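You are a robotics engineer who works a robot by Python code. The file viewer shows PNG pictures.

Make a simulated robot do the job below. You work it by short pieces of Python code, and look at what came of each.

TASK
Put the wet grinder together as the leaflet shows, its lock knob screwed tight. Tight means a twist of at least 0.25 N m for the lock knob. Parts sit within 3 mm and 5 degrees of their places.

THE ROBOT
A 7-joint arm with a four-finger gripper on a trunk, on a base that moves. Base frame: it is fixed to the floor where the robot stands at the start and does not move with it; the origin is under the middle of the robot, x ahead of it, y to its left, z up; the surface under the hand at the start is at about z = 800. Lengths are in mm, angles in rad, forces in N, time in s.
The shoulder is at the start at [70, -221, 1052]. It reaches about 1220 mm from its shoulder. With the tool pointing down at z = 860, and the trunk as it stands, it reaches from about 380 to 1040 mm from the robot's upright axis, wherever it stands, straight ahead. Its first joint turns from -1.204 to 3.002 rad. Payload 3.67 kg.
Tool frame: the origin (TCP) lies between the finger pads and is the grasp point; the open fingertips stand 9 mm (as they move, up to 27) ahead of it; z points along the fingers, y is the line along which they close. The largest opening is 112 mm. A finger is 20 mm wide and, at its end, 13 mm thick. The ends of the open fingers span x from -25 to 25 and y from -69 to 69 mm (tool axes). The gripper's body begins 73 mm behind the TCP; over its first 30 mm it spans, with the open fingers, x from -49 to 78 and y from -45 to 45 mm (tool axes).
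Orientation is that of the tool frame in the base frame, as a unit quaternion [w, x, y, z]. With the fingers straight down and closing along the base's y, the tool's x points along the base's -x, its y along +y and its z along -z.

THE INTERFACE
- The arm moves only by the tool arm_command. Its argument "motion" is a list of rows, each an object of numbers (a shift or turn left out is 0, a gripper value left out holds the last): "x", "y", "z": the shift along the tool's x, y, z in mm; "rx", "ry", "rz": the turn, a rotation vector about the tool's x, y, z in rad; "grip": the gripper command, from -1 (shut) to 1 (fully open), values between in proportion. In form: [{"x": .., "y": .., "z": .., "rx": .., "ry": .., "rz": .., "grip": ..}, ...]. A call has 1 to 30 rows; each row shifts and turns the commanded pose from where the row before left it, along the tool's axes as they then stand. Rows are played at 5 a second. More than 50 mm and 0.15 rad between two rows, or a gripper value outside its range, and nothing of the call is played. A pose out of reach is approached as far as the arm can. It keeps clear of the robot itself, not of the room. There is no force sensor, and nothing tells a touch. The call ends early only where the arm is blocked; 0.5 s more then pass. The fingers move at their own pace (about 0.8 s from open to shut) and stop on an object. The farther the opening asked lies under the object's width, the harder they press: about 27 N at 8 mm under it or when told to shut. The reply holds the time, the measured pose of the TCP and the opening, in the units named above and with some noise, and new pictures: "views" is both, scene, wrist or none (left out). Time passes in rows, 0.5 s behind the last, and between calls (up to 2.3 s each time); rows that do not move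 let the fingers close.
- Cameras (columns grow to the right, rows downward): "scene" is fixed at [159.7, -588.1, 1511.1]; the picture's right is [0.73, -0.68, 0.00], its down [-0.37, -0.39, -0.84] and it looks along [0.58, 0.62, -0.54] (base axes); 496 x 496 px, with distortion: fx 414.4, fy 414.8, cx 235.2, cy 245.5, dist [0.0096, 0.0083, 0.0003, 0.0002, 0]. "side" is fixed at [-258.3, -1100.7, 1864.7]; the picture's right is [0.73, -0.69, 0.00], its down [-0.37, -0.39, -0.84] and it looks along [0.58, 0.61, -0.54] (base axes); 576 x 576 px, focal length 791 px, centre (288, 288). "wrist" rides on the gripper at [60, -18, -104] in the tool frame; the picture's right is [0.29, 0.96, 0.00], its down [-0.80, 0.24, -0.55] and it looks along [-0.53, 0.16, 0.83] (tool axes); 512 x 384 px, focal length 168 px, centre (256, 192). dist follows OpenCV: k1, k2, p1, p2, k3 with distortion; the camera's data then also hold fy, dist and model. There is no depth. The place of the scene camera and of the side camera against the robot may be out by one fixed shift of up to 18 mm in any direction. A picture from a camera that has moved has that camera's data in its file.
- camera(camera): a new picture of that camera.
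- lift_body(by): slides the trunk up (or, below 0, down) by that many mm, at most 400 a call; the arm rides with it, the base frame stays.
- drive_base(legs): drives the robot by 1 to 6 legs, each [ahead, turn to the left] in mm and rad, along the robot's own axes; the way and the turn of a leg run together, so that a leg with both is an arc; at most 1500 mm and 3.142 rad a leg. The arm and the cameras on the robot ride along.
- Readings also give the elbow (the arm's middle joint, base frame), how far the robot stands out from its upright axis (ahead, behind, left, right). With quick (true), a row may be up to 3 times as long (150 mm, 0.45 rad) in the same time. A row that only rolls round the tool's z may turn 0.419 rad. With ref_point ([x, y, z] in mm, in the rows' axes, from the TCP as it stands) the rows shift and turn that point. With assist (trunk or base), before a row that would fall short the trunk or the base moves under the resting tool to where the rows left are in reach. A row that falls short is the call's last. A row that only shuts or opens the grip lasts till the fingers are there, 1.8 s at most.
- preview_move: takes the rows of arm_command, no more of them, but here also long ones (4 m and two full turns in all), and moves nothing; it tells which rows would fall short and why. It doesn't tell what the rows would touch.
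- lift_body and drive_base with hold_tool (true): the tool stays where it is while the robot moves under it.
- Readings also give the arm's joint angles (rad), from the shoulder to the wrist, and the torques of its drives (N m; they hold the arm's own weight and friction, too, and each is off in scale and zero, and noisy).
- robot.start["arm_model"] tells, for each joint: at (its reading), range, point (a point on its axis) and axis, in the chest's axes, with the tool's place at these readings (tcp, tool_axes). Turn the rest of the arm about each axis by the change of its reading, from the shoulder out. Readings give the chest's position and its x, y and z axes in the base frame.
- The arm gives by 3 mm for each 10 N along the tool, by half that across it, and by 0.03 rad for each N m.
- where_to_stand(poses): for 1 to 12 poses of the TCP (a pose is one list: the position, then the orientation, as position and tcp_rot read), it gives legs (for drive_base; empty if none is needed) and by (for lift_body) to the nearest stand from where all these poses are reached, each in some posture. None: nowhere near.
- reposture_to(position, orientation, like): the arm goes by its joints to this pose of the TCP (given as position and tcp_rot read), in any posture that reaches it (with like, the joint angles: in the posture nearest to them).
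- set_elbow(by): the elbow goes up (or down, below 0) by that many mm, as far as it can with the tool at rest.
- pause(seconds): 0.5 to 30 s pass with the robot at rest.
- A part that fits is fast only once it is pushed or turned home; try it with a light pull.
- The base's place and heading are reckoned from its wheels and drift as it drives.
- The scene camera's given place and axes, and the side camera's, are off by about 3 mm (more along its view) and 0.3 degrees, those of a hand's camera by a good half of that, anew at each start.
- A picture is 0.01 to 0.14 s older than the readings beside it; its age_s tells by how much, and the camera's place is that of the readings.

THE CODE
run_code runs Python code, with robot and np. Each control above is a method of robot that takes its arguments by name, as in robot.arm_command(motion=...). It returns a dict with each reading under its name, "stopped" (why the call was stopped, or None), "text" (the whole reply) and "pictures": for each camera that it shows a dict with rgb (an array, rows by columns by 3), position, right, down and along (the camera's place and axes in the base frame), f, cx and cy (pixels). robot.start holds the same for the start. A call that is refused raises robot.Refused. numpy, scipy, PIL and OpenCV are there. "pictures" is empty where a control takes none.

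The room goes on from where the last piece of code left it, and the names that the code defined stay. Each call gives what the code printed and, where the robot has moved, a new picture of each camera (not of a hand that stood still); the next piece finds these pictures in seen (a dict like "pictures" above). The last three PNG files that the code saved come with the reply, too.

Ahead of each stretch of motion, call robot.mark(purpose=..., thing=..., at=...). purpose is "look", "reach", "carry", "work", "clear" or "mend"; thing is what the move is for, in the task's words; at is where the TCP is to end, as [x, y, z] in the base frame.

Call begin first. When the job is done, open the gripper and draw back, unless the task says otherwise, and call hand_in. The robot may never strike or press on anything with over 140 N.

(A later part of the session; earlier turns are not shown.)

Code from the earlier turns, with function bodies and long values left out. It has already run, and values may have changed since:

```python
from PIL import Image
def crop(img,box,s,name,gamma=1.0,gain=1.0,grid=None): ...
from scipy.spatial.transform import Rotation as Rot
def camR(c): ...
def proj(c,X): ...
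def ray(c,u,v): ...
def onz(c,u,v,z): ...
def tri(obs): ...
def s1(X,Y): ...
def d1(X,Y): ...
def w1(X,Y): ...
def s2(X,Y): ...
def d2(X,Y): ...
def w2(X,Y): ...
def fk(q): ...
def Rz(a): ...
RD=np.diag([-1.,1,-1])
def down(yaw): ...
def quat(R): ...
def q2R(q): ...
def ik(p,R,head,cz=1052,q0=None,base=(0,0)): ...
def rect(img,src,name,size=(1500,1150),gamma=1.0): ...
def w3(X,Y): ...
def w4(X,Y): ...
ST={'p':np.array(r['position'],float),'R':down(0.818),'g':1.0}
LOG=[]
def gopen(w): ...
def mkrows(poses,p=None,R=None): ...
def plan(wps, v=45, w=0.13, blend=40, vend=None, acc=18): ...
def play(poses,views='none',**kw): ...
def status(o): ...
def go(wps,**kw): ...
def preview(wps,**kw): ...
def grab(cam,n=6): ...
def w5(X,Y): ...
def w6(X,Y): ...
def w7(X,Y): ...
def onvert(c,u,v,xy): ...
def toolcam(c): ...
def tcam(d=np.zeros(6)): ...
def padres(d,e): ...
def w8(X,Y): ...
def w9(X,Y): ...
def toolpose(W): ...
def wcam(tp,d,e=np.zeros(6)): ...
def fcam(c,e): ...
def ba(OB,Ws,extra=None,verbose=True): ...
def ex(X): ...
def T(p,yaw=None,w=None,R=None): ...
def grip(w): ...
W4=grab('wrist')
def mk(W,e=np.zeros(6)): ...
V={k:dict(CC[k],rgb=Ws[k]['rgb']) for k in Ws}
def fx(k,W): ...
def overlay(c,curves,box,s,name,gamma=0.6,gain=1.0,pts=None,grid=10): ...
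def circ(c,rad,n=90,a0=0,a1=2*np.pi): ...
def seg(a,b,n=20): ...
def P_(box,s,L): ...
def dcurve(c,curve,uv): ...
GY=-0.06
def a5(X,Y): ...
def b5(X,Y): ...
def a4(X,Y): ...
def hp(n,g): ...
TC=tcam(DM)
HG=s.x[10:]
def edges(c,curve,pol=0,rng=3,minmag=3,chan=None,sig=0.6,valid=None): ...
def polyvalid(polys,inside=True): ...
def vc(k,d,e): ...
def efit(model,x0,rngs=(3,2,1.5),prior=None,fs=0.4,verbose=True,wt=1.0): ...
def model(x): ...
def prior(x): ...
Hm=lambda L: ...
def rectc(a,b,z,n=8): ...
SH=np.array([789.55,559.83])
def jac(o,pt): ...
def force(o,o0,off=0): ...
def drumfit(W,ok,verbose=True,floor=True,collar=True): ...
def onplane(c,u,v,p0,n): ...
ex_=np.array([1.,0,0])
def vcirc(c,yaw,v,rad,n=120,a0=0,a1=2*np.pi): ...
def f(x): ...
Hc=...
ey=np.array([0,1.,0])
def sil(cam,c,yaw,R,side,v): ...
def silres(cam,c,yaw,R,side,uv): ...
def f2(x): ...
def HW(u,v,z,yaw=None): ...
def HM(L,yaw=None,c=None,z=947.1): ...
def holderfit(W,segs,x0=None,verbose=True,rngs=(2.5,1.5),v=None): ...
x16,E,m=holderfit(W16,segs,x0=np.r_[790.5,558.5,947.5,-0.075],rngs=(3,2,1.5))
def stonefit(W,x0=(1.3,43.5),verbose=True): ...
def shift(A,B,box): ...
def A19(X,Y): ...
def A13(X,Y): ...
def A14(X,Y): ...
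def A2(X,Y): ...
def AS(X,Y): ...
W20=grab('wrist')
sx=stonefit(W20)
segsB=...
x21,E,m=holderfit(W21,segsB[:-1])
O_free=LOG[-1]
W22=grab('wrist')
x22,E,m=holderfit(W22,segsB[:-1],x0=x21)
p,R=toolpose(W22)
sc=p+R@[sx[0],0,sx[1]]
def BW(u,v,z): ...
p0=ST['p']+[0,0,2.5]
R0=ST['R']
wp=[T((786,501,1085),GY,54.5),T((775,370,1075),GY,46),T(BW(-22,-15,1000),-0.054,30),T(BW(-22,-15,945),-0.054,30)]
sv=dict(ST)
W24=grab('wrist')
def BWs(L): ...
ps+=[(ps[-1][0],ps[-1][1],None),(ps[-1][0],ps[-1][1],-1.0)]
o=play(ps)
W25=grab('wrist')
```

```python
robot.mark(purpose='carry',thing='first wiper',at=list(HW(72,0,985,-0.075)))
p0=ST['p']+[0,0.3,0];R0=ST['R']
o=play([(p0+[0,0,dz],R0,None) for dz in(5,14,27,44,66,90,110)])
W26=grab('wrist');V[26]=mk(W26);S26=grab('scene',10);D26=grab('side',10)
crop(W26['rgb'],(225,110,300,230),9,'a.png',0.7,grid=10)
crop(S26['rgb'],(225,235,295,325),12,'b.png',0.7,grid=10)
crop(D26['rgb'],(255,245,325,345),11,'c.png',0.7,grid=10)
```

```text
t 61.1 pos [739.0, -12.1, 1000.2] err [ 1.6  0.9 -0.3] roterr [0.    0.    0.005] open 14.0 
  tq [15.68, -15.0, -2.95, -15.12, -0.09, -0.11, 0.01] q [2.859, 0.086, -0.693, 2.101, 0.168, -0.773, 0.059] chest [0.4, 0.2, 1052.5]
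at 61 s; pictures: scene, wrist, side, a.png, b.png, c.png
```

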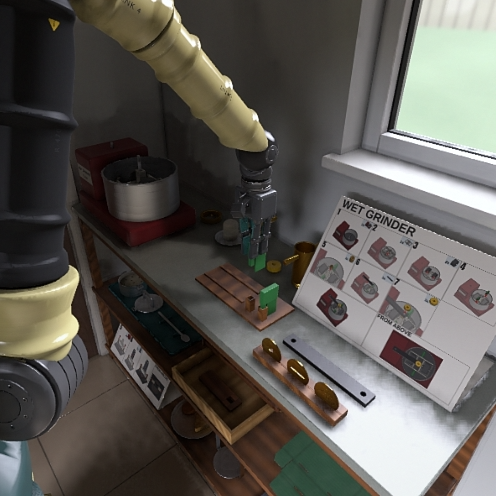

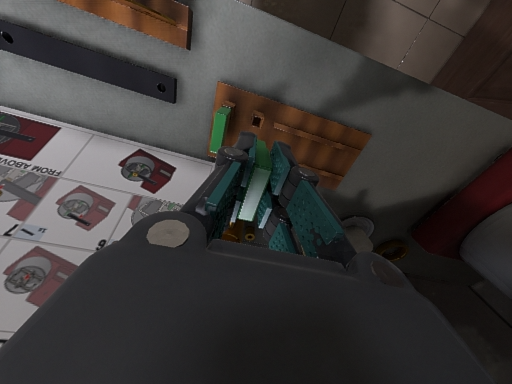

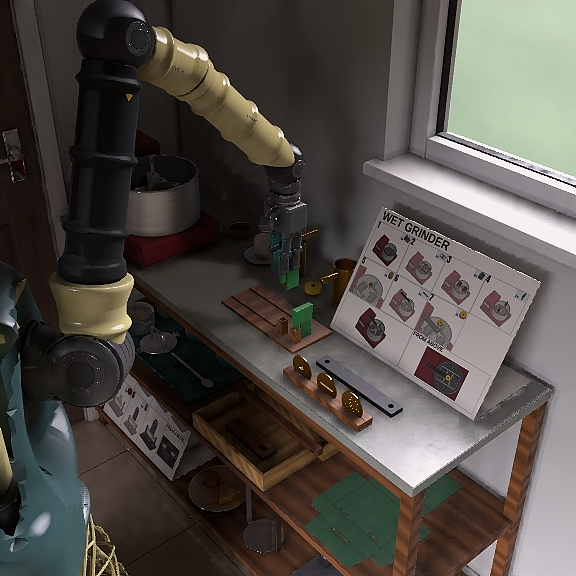

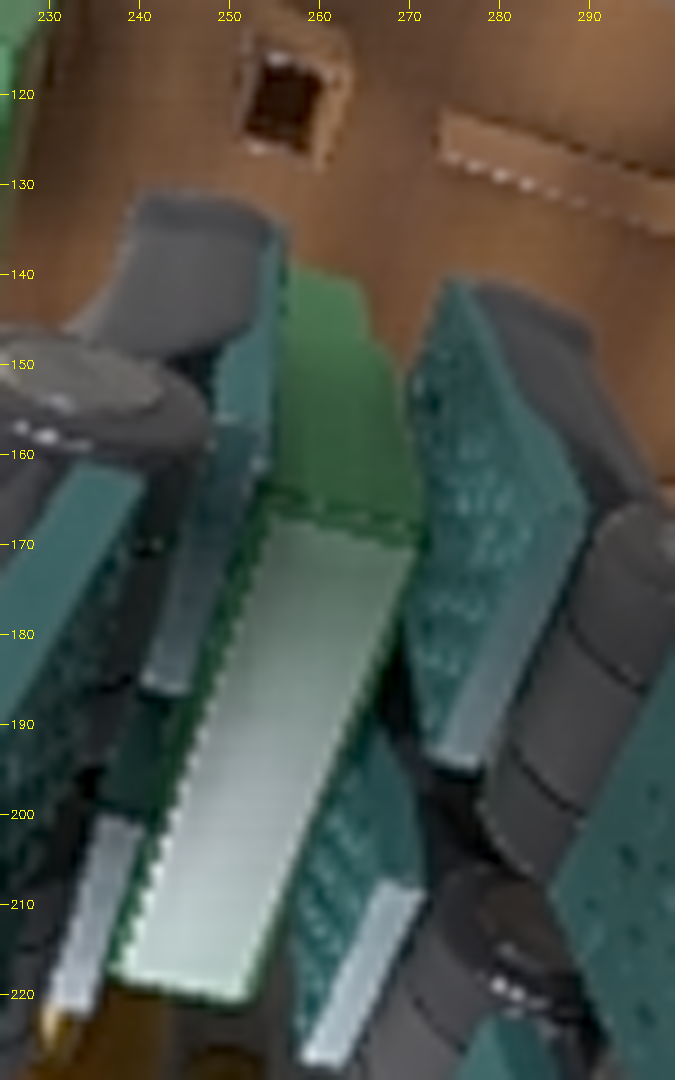

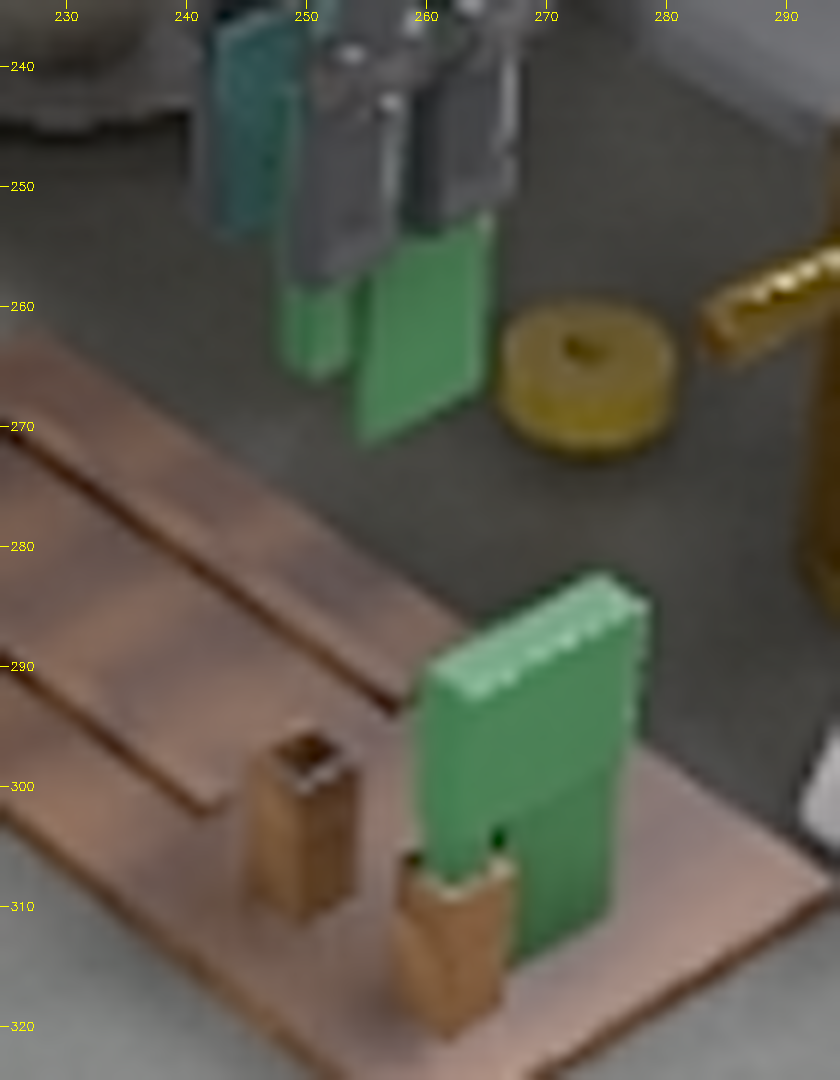

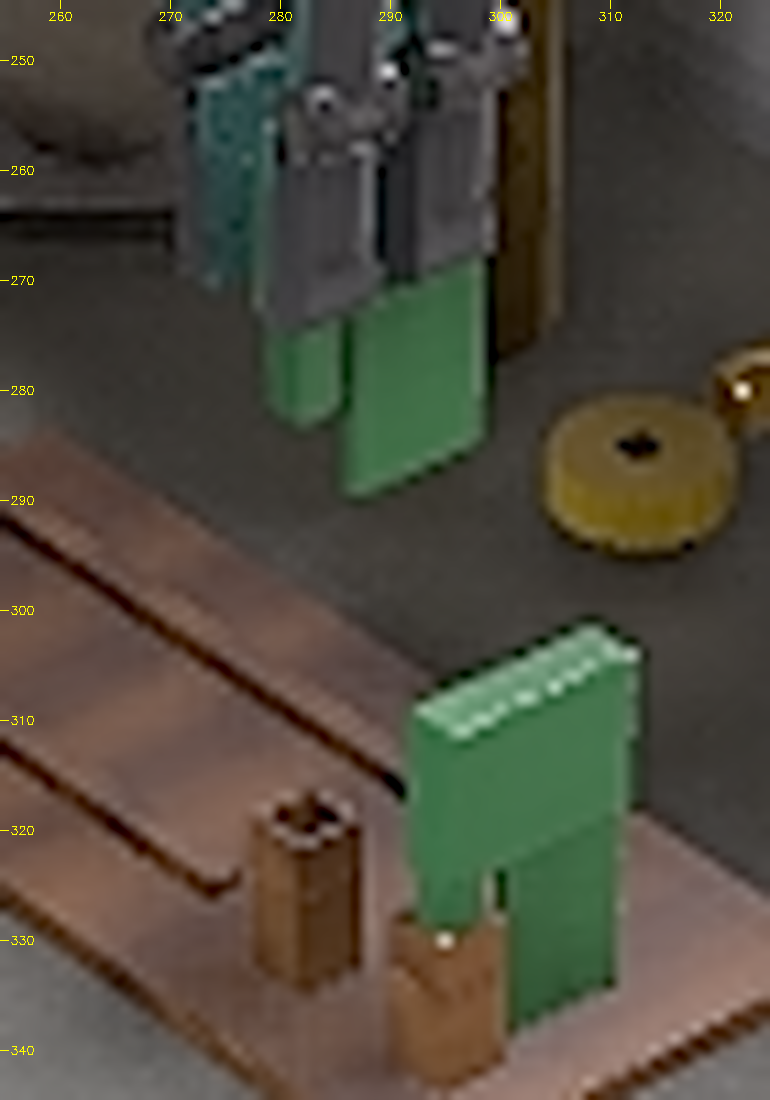

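```python
def c26(X,Y): return (225+X/9,110+Y/9)
for nm,p in [('head top R',(424,520)),('head bot R',(393,355)),('peg top R',(371,340)),('peg tip R',(360,283))]:
    print(nm,onplane(TC,*c26(*p),[0,7 if 'head' in nm else 5,0],ey).round(1),[onplane(TC,*c26(*p),[xx,0,0],ex_).round(1) for xx in(14,15)])
print('far top',onplane(TC,*c26(248,1003),[0,7,0],ey))
p,R=toolpose(W26)
def intool(c,p,R): 
    q={k:v for k,v in c.items()};q.update(position=R.T@(c['position']-p),right=c['right']@R,down=c['down']@R,along=c['along']@R);return q
St=intool(fx('S',S26),p,R);Dt=intool(fx('D',D26),p,R)
def box(x0,x1,y0,y1,z0,z1,n=8):
    o=[]
    for z in(z0,z1): o.append(rectc((x1-x0)/2,(y1-y0)/2,z,n)+[(x0+x1)/2,(y0+y1)/2,0])
    for x in(x0,x1):
        for y in(y0,y1): o.append(seg([x,y,z0],[x,y,z1],n))
    return np.vstack(o)
cv=[box(2.5,14.5,-5,5,35,61),box(-33.5,-3.5,-2,2,35,80),box(5,25,-20,-7,20,27,4),box(-25,-5,-20,-7,20,27,4)]
a1=overlay(St,cv,(238,245,270,277),20,None,gamma=0.7);a2=overlay(Dt,cv,(270,262,302,294),20,None,gamma=0.7)
Image.fromarray(np.hstack([a1,a2])).save('a.png')
cv=[rectc(8.6,HG[3],0)+[-65,0,0],rectc(6.5,5.5,-4)+[-63.5,0,0],rectc(6.5,5.5,-26)+[-63.5,0,0]]
a1=overlay(dict(Hc,rgb=W4['rgb']),cv,(260,50,305,100),14,None,gamma=0.9)
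Hc16=intool(V[16],x16[:3],Rz(x16[3]));a2=overlay(Hc16,cv,(178,15,228,65),14,None,gamma=0.5,gain=1.3)
Image.fromarray(np.hstack([a1,a2])).save('b.png')
overlay(dict(TC,rgb=W26['rgb']),[box(2.5,14.5,-5,5,35,61),box(-33.5,14.5,-7,7,-2.5,35)],(235,125,285,225),10,'c.png',gamma=0.7)
```

```text
head top R [13.5  7.   1.2] [array([14. ,  6.7, -0.1]), array([15. ,  6.1, -2.4])]
head bot R [13.4  7.  37.5] [array([14. ,  6.7, 35.6]), array([15. ,  6.1, 32.4])]
peg top R [13.2  5.  40.5] [array([14. ,  4.6, 38.1]), array([15. ,  4.1, 34.9])]
peg tip R [12.7  5.  60.3] [array([14. ,  4.3, 55.6]), array([15. ,  3.8, 52. ])]
far top [-35.243   7.     -2.097]
at 61 s; pictures: a.png, b.png, c.png
```

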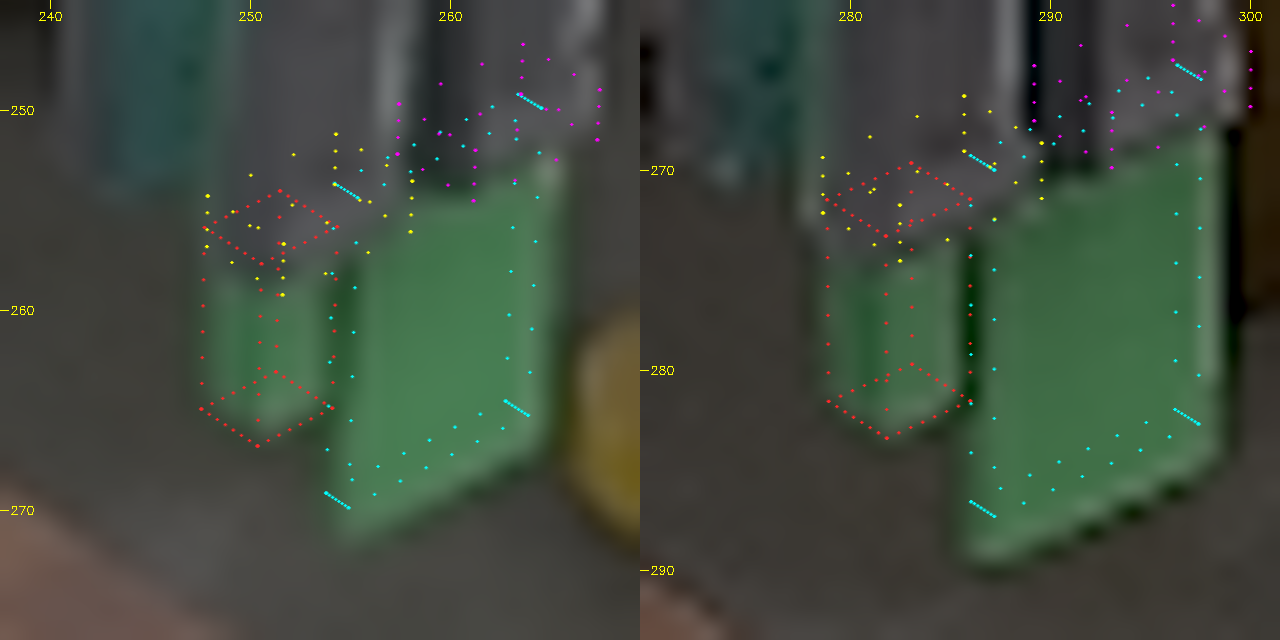

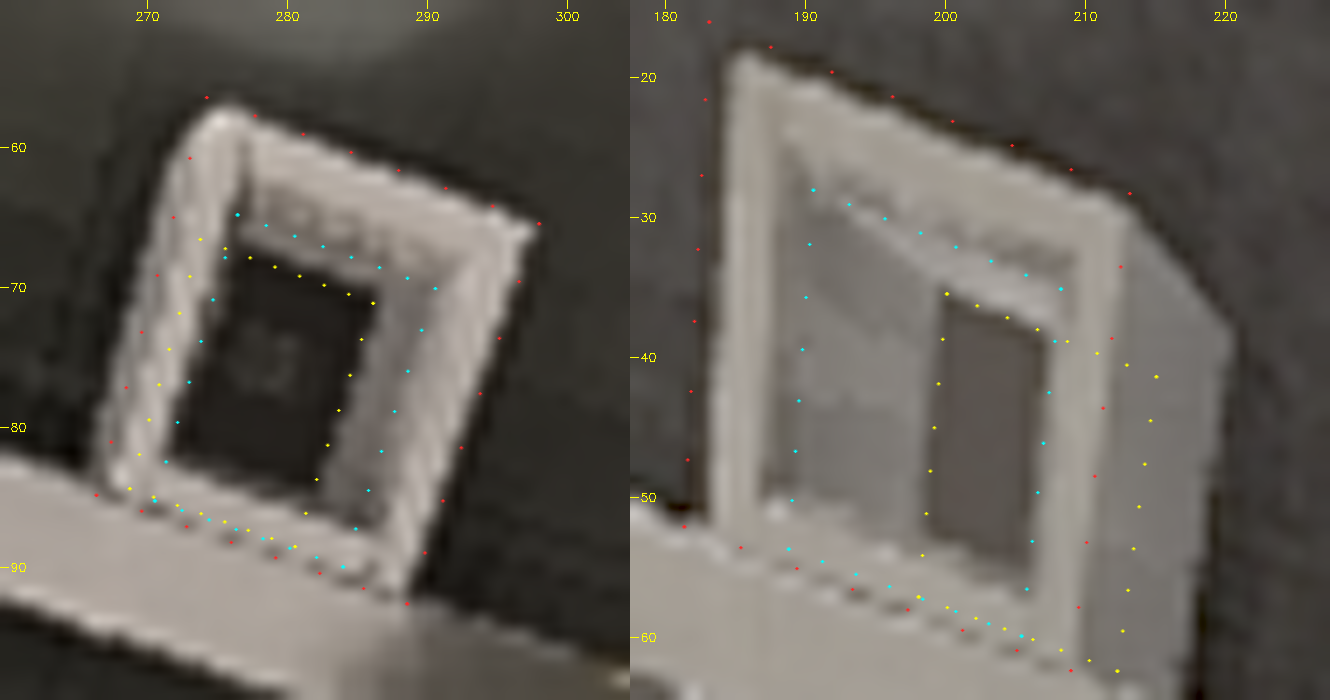

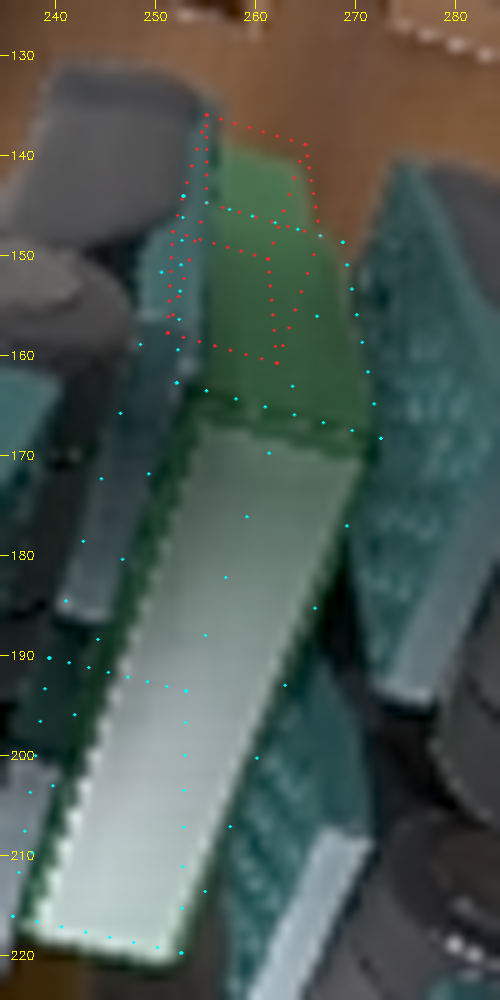

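```python
HY=-0.075;HC=np.array([790.0,559.2])
def HP(u,v,z): return np.r_[HC+(Rz(HY)@[u,v,0])[:2],z]
wp=[T((830,400,1125),HY),T(HP(72,0,1125),HY),T(HP(72,0,1040),HY)]
preview(wp,blend=45)
o=go(wp,blend=45,vend=8,acc=16)
W27=grab('wrist');V[27]=mk(W27)
cv=[HM(rectc(HG[0],HG[1],0,40),HY,HC),HM(rectc(HG[4],HG[5],HG[6]),HY,HC),HM(rectc(8.5,8.4,0)+[65,0,0],HY,HC)]
overlay(V[27],cv,(140,0,400,240),5,'a.png',gamma=0.5)
```

```text
17 every row is in reach
t 65.2 pos [859.3, 554.8, 1038.1] err [-2.7  0.5 -2.4] roterr [ 0.006 -0.    -0.003] open 14.0 
  tq [37.72, 1.27, -6.65, -19.21, -0.04, -0.12, 0.0] q [2.161, -0.124, -0.382, 0.831, 0.394, -1.391, 0.7] chest [0.6, -0.2, 1051.5]
at 65 s; pictures: scene, wrist, side, a.png
```

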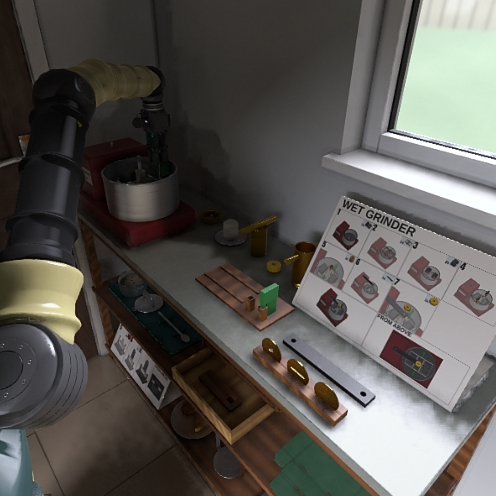

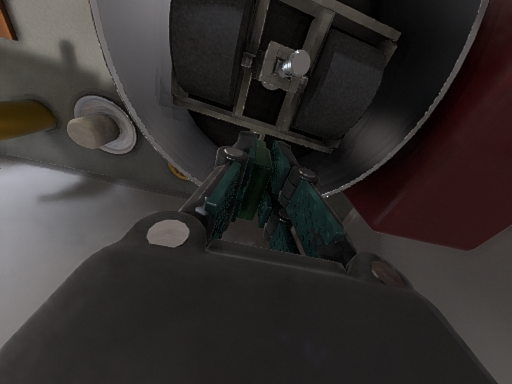

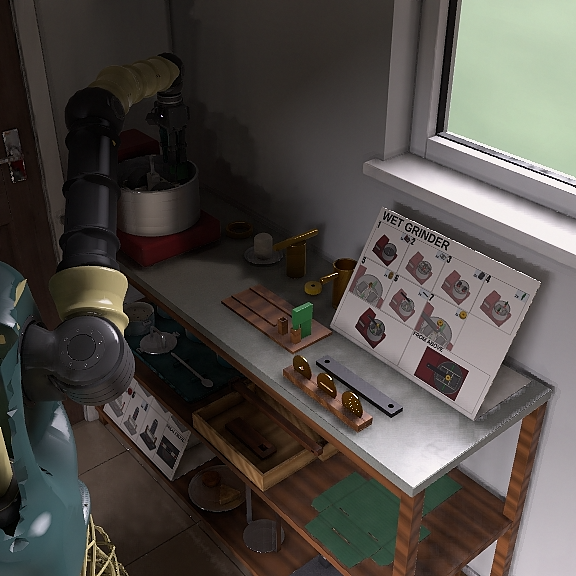

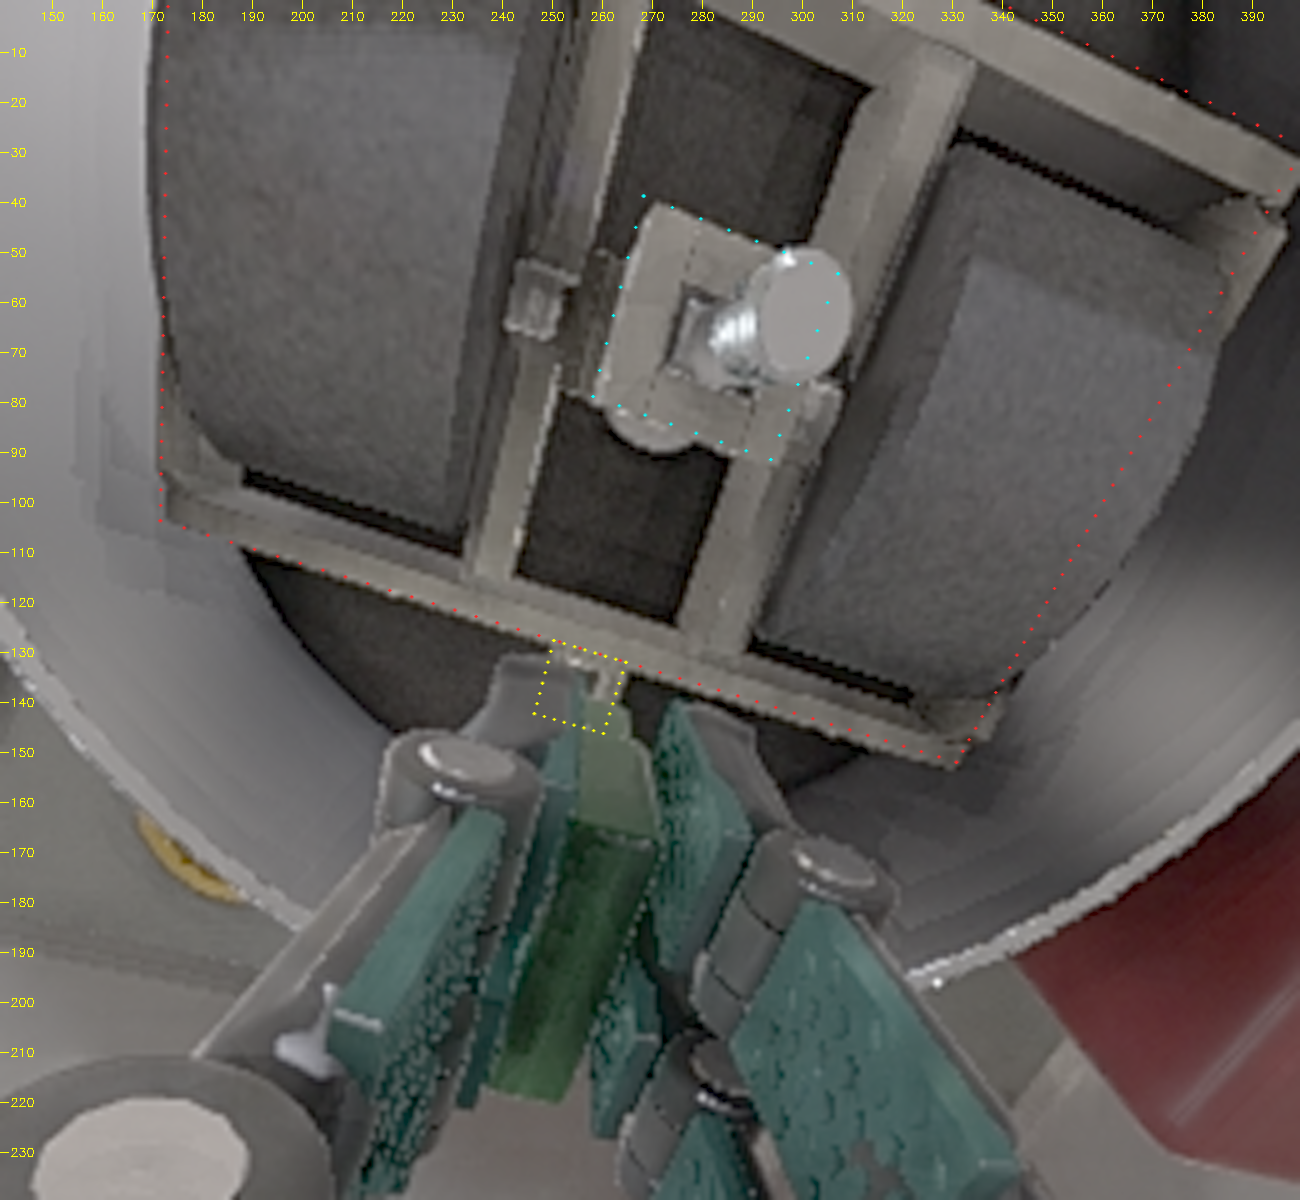

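```python
a,b=HG[:2]
segsC=[([a,-72,0],[a,-14,0],14),([a,14,0],[a,60,0],12),([-a,45,0],[-a,88,0],10),([-HG[4],-12,47.2],[-HG[4],2,47.2],6),([-9,-14,47.2],[-3,-14,47.2],3),([HG[4],-12,47.2],[HG[4],0,47.2],5),([18,-22,0],[44,-22,0],8),([58,8.4,0],[63,8.4,0],3)]
x27,E,m=holderfit(W27,segsC,x0=np.r_[HC,947.5,HY])
overlay(V[27],[q[1] for q in m(x27)],(170,0,400,170),5.5,'a.png',pts=np.vstack(E)[:,1:3],gamma=0.5)
p,R=toolpose(W27);pg=p+R@[7.7,0,60.5]
print(p,'peg in holder',Rz(-x27[3])@(pg-x27[:3]),Rot.from_matrix(Rz(-x27[3])@R@RD.T).as_rotvec())
Hc27=intool(V[27],x27[:3],Rz(x27[3]))
overlay(Hc27,[rectc(8.5,8.4,0)+[65,0,0],rectc(6,5.3,-2)+[64.3,0,0]],(240,118,280,158),22,'b.png',gamma=0.5,gain=1.3)
drumfit(W27,polyvalid([[(80,0),(130,0),(200,150),(190,190),(100,150)],[(330,200),(500,100),(500,0),(430,0),(330,170)]]),collar=False,floor=False);
```

```text
fit [790.928 561.26  948.946  -0.09 ] n [14, 12, 10, 6, 2, 3, 8, 3] med res 0.14
[ 860.263  555.474 1038.013] peg in holder [61.843  0.677 28.571] [0.005 0.001 0.013]
fit [-0.925 -0.543 -1.435 -0.     0.     0.   ] n [76] med res 0.21
tool [ 859.338  554.932 1036.578] [ 0.005  0.    -0.076]
at 65 s; pictures: a.png, b.png
```

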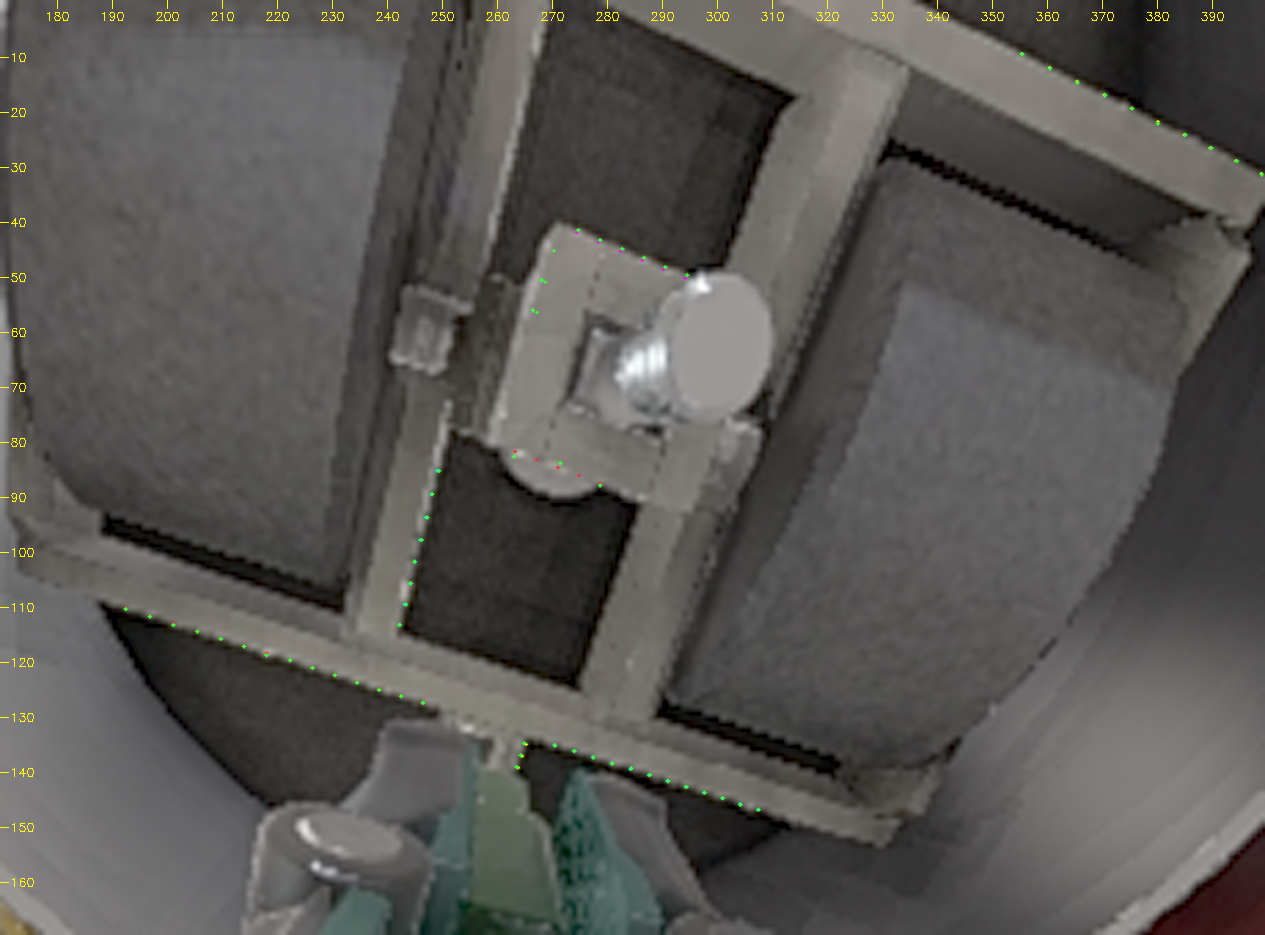

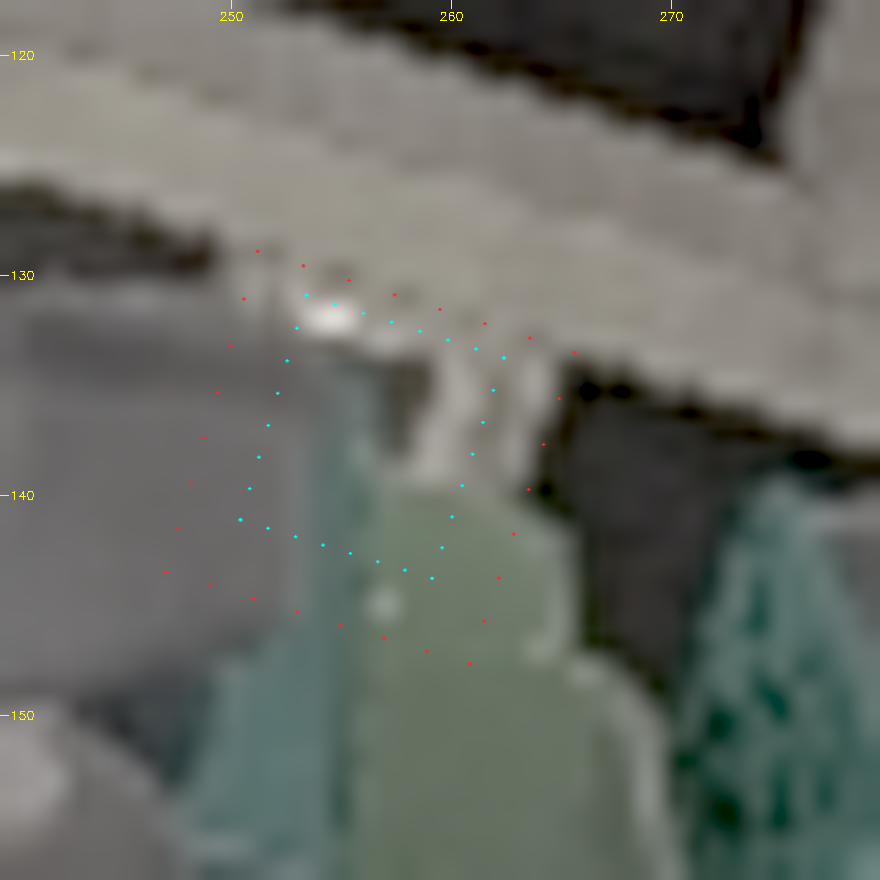

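```python
O_free=LOG[-1]
d=Rz(x27[3])@[2.5,-0.55,0];p0=ST['p']+d;R0=Rot.from_rotvec([-0.004,0,-0.011]).as_matrix()@ST['R']
o=play([(p0+[0,0,-dz],R0,None) for dz in (2,8,15,21,25)]);force(o,O_free,70)
W28=grab('wrist');V[28]=mk(W28)
segsC=[([a,-66,0],[a,-14,0],14),([a,14,0],[a,56,0],12),([-HG[4],-12,47.2],[-HG[4],2,47.2],6),([18,-22,0],[44,-22,0],8),([58,8.4,0],[61,8.4,0],3),([-9,-14,47.2],[9,-14,47.2],6)]
x28,E,m=holderfit(W28,segsC,x0=x27)
overlay(V[28],[q[1] for q in m(x28)],(150,0,400,170),5,'a.png',pts=np.vstack(E)[:,1:3],gamma=0.5)
p,R=toolpose(W28);pg=p+R@[7.7,0,60.5]
print(p,'peg in holder',Rz(-x28[3])@(pg-x28[:3]),Rot.from_matrix(Rz(-x28[3])@R@RD.T).as_rotvec())
Hc28=intool(V[28],x28[:3],Rz(x28[3]))
overlay(Hc28,[rectc(8.5,8.4,0)+[65,0,0],rectc(6,5.3,-2)+[64.3,0,0]],(240,118,280,158),22,'b.png',gamma=0.5,gain=1.3)
```

```text
t 66.6 pos [862.5, 553.7, 1013.5] err [-1.9  0.2 -2. ] roterr [-0.004  0.    -0.002] open 14.0 
  tq [37.91, 0.97, -6.88, -19.05, -0.07, -0.16, 0.03] q [2.14, -0.126, -0.382, 0.84, 0.389, -1.367, 0.707] chest [0.6, -0.2, 1051.5]
force on tool [ 0.1  0.2 -0.1] dtau [ 0.19 -0.3  -0.23  0.16 -0.03 -0.04  0.03] res [ 0.09 -0.36 -0.17  0.15  0.    0.    0.03]
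fit [790.875 560.746 948.746  -0.089] n [14, 11, 6, 8, 3, 3] med res 0.09
[ 863.24   553.762 1013.73 ] peg in holder [65.042 -0.998  4.48 ] [-0.007 -0.001  0.002]
at 67 s; pictures: scene, wrist, side, a.png, b.png
```

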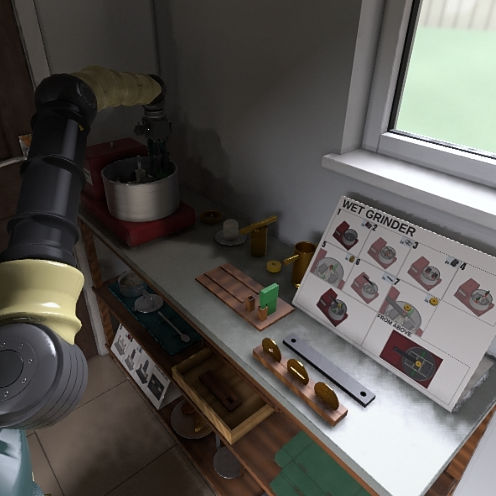

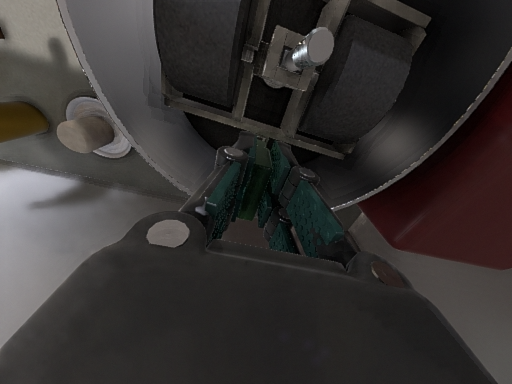

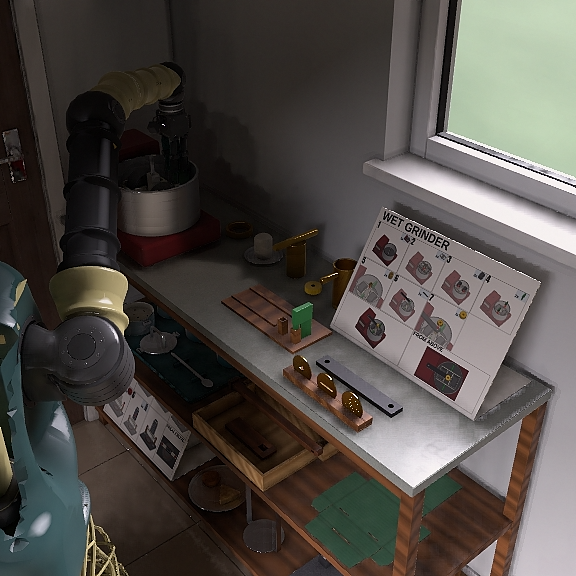

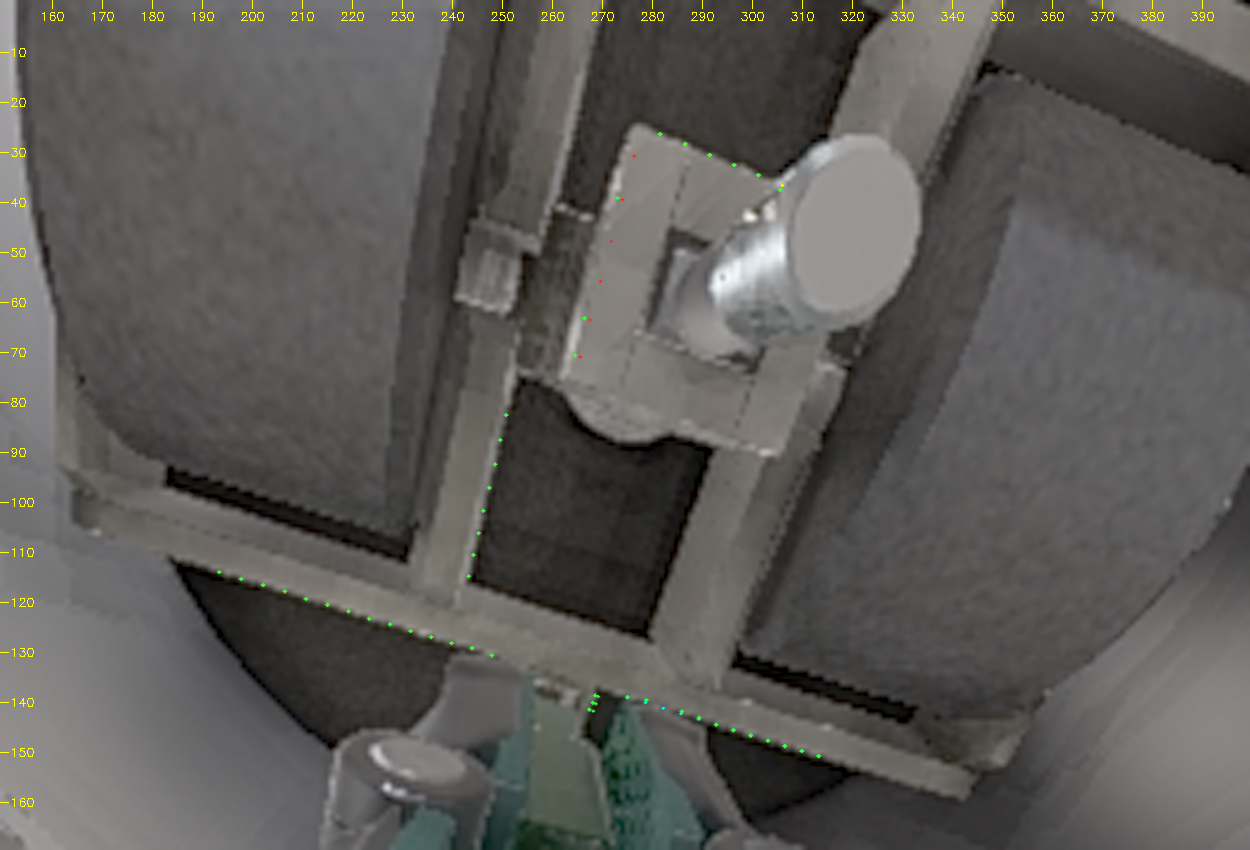

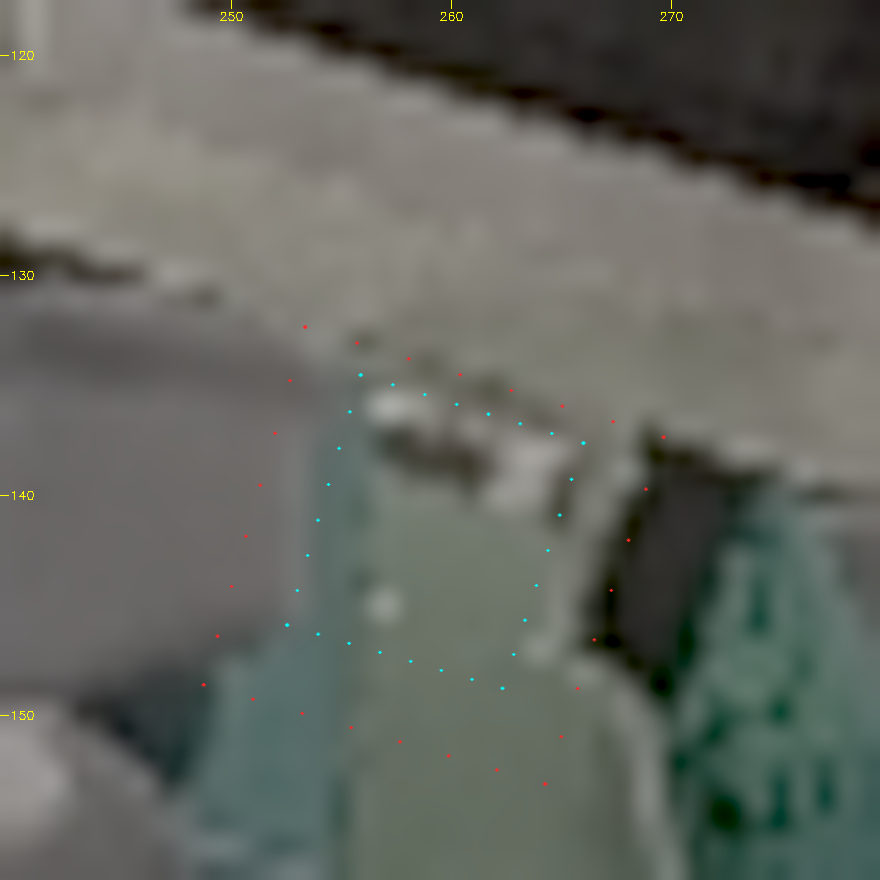

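```python
O_free=LOG[-1]
d=Rz(x28[3])@[-0.5,0.25,0];p0=ST['p']+d;R0=Rot.from_rotvec([0.004,0,0]).as_matrix()@ST['R']
o=play([(p0+[0,0,-dz],R0,None) for dz in (2,5,8,11,15,20,25,28,30)]);force(o,O_free,50)
W29=grab('wrist');V[29]=mk(W29)
segsC2=[([a,-60,0],[a,-16,0],14),([a,22,0],[a,50,0],12),([18,-22,0],[44,-22,0],8),([-9,-14,47.2],[9,-14,47.2],6)]
x29,E,m=holderfit(W29,segsC2,x0=x28)
overlay(V[29],[q[1] for q in m(x29)],(130,0,400,230),5,'a.png',pts=np.vstack(E)[:,1:3],gamma=0.5)
p,R=toolpose(W29);pg=p+R@[7.7,0,60.5]
print(p,'peg in holder',Rz(-x29[3])@(pg-x29[:3]),Rot.from_matrix(Rz(-x29[3])@R@RD.T).as_rotvec())
```

```text
t 68.6 pos [862.9, 554.1, 985.5] err [-1.1  0.3  0. ] roterr [ 0.     0.002 -0.   ] open 14.0 
  tq [37.16, 1.66, -6.45, -17.97, 0.03, 0.02, 0.02] q [2.126, -0.126, -0.374, 0.871, 0.394, -1.319, 0.7] chest [0.5, -0.3, 1051.5]
force on tool [-0.3 -0.6  1.6] dtau [-0.75  0.69  0.43  1.08  0.1   0.18 -0.01] res [ 0.67  0.82  0.09  0.65  0.01  0.01 -0.01]
fit [790.319 561.217 948.7    -0.087] n [12, 9, 8, 0] med res 0.06
[863.149 554.084 985.   ] peg in holder [ 65.332  -0.823 -24.182] [-0.     0.002  0.002]
at 69 s; pictures: scene, wrist, side, a.png
```

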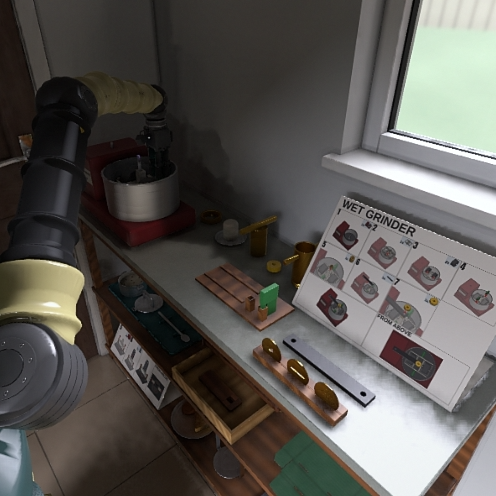

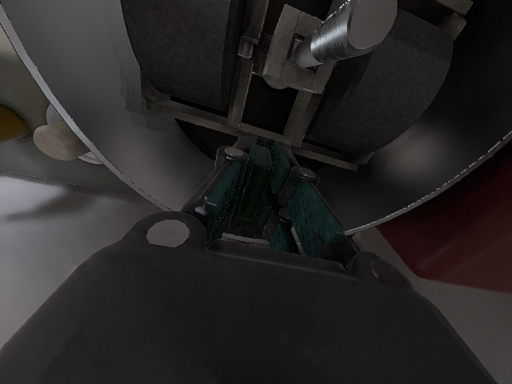

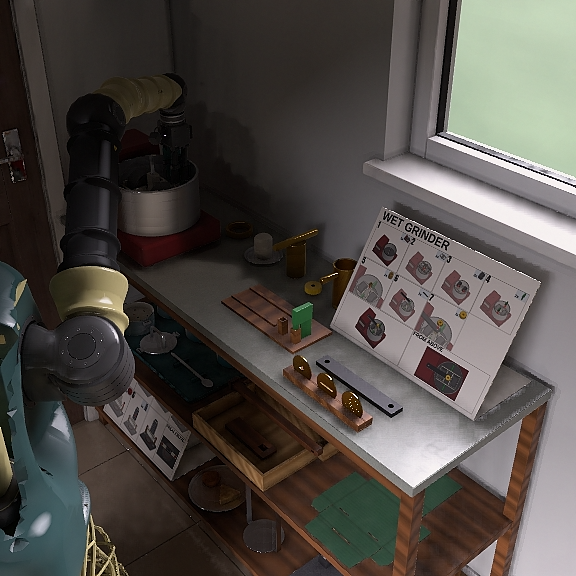

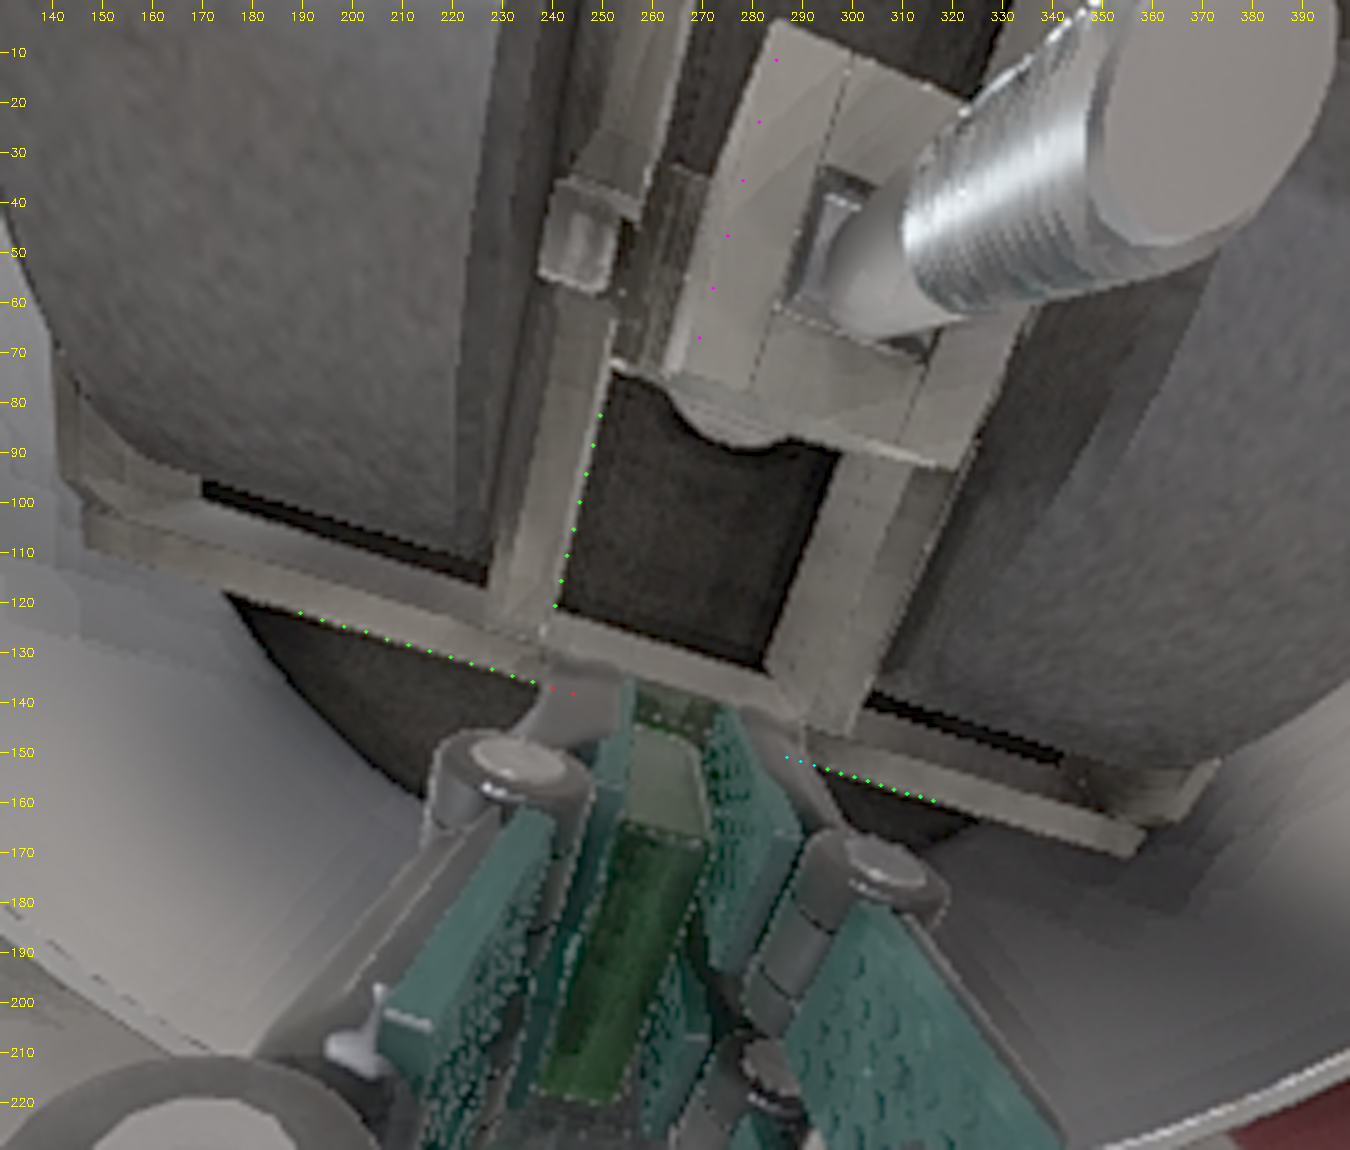

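```python
robot.mark(purpose='work',thing='first wiper',at=[863,556,984])
def about(c,ang,dz=0,p=None,R=None):
    p=ST['p'] if p is None else p;R=ST['R'] if R is None else R
    c=np.r_[c[:2],0];return (c+Rz(ang)@(p-c)+[0,0,dz],Rz(ang)@R,None)
cc=SH+[1.1,0]
o=play([about(cc,0.012,0.8),about(cc,0.024,0.8),about(cc,0.034,0.5),about(cc,0.034,-2),about(cc,0.034,-4.5),about(cc,0.034,-6),about(cc,0.034,-6)]);force(o,O_free,50)
W30=grab('wrist');V[30]=mk(W30)
segsC2=[([a,-60,0],[a,-24,0],14),([a,26,0],[a,50,0],12),([18,-22,0],[44,-22,0],8)]
x30,E,m=holderfit(W30,segsC2,x0=np.r_[x29[:3],-0.06],rngs=(4,2,1.5))
overlay(V[30],[q[1] for q in m(x30)],(130,0,400,230),4,'a.png',pts=np.vstack(E)[:,1:3],gamma=0.5)
p,R=toolpose(W30);pg=p+R@[7.7,0,60.5]
print(p,'peg in holder',Rz(-x30[3])@(pg-x30[:3]),Rot.from_matrix(Rz(-x30[3])@R@RD.T).as_rotvec())
```

```text
t 70.0 pos [862.4, 556.3, 984.9] err [-1.7 -0.   5.4] roterr [ 0.002 -0.002  0.   ] open 14.0 
  tq [31.18, 0.31, -3.11, -14.29, 0.93, 0.32, 0.01] q [2.121, -0.124, -0.367, 0.864, 0.387, -1.316, 0.674] chest [-0.7, -0.5, 1052.1]
force on tool [ 0.7 -4.   9.7] dtau [-6.73 -0.66  3.77  4.76  1.    0.48 -0.02] res [ 1.96  1.64  0.52  1.83  0.02  0.02 -0.02]
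fit [789.781 561.434 948.658  -0.058] n [14, 10, 8] med res 0.04
[862.766 556.645 984.589] peg in holder [ 65.535  -0.475 -24.581] [ 0.002 -0.002  0.007]
at 70 s; pictures: scene, wrist, side, a.png
```

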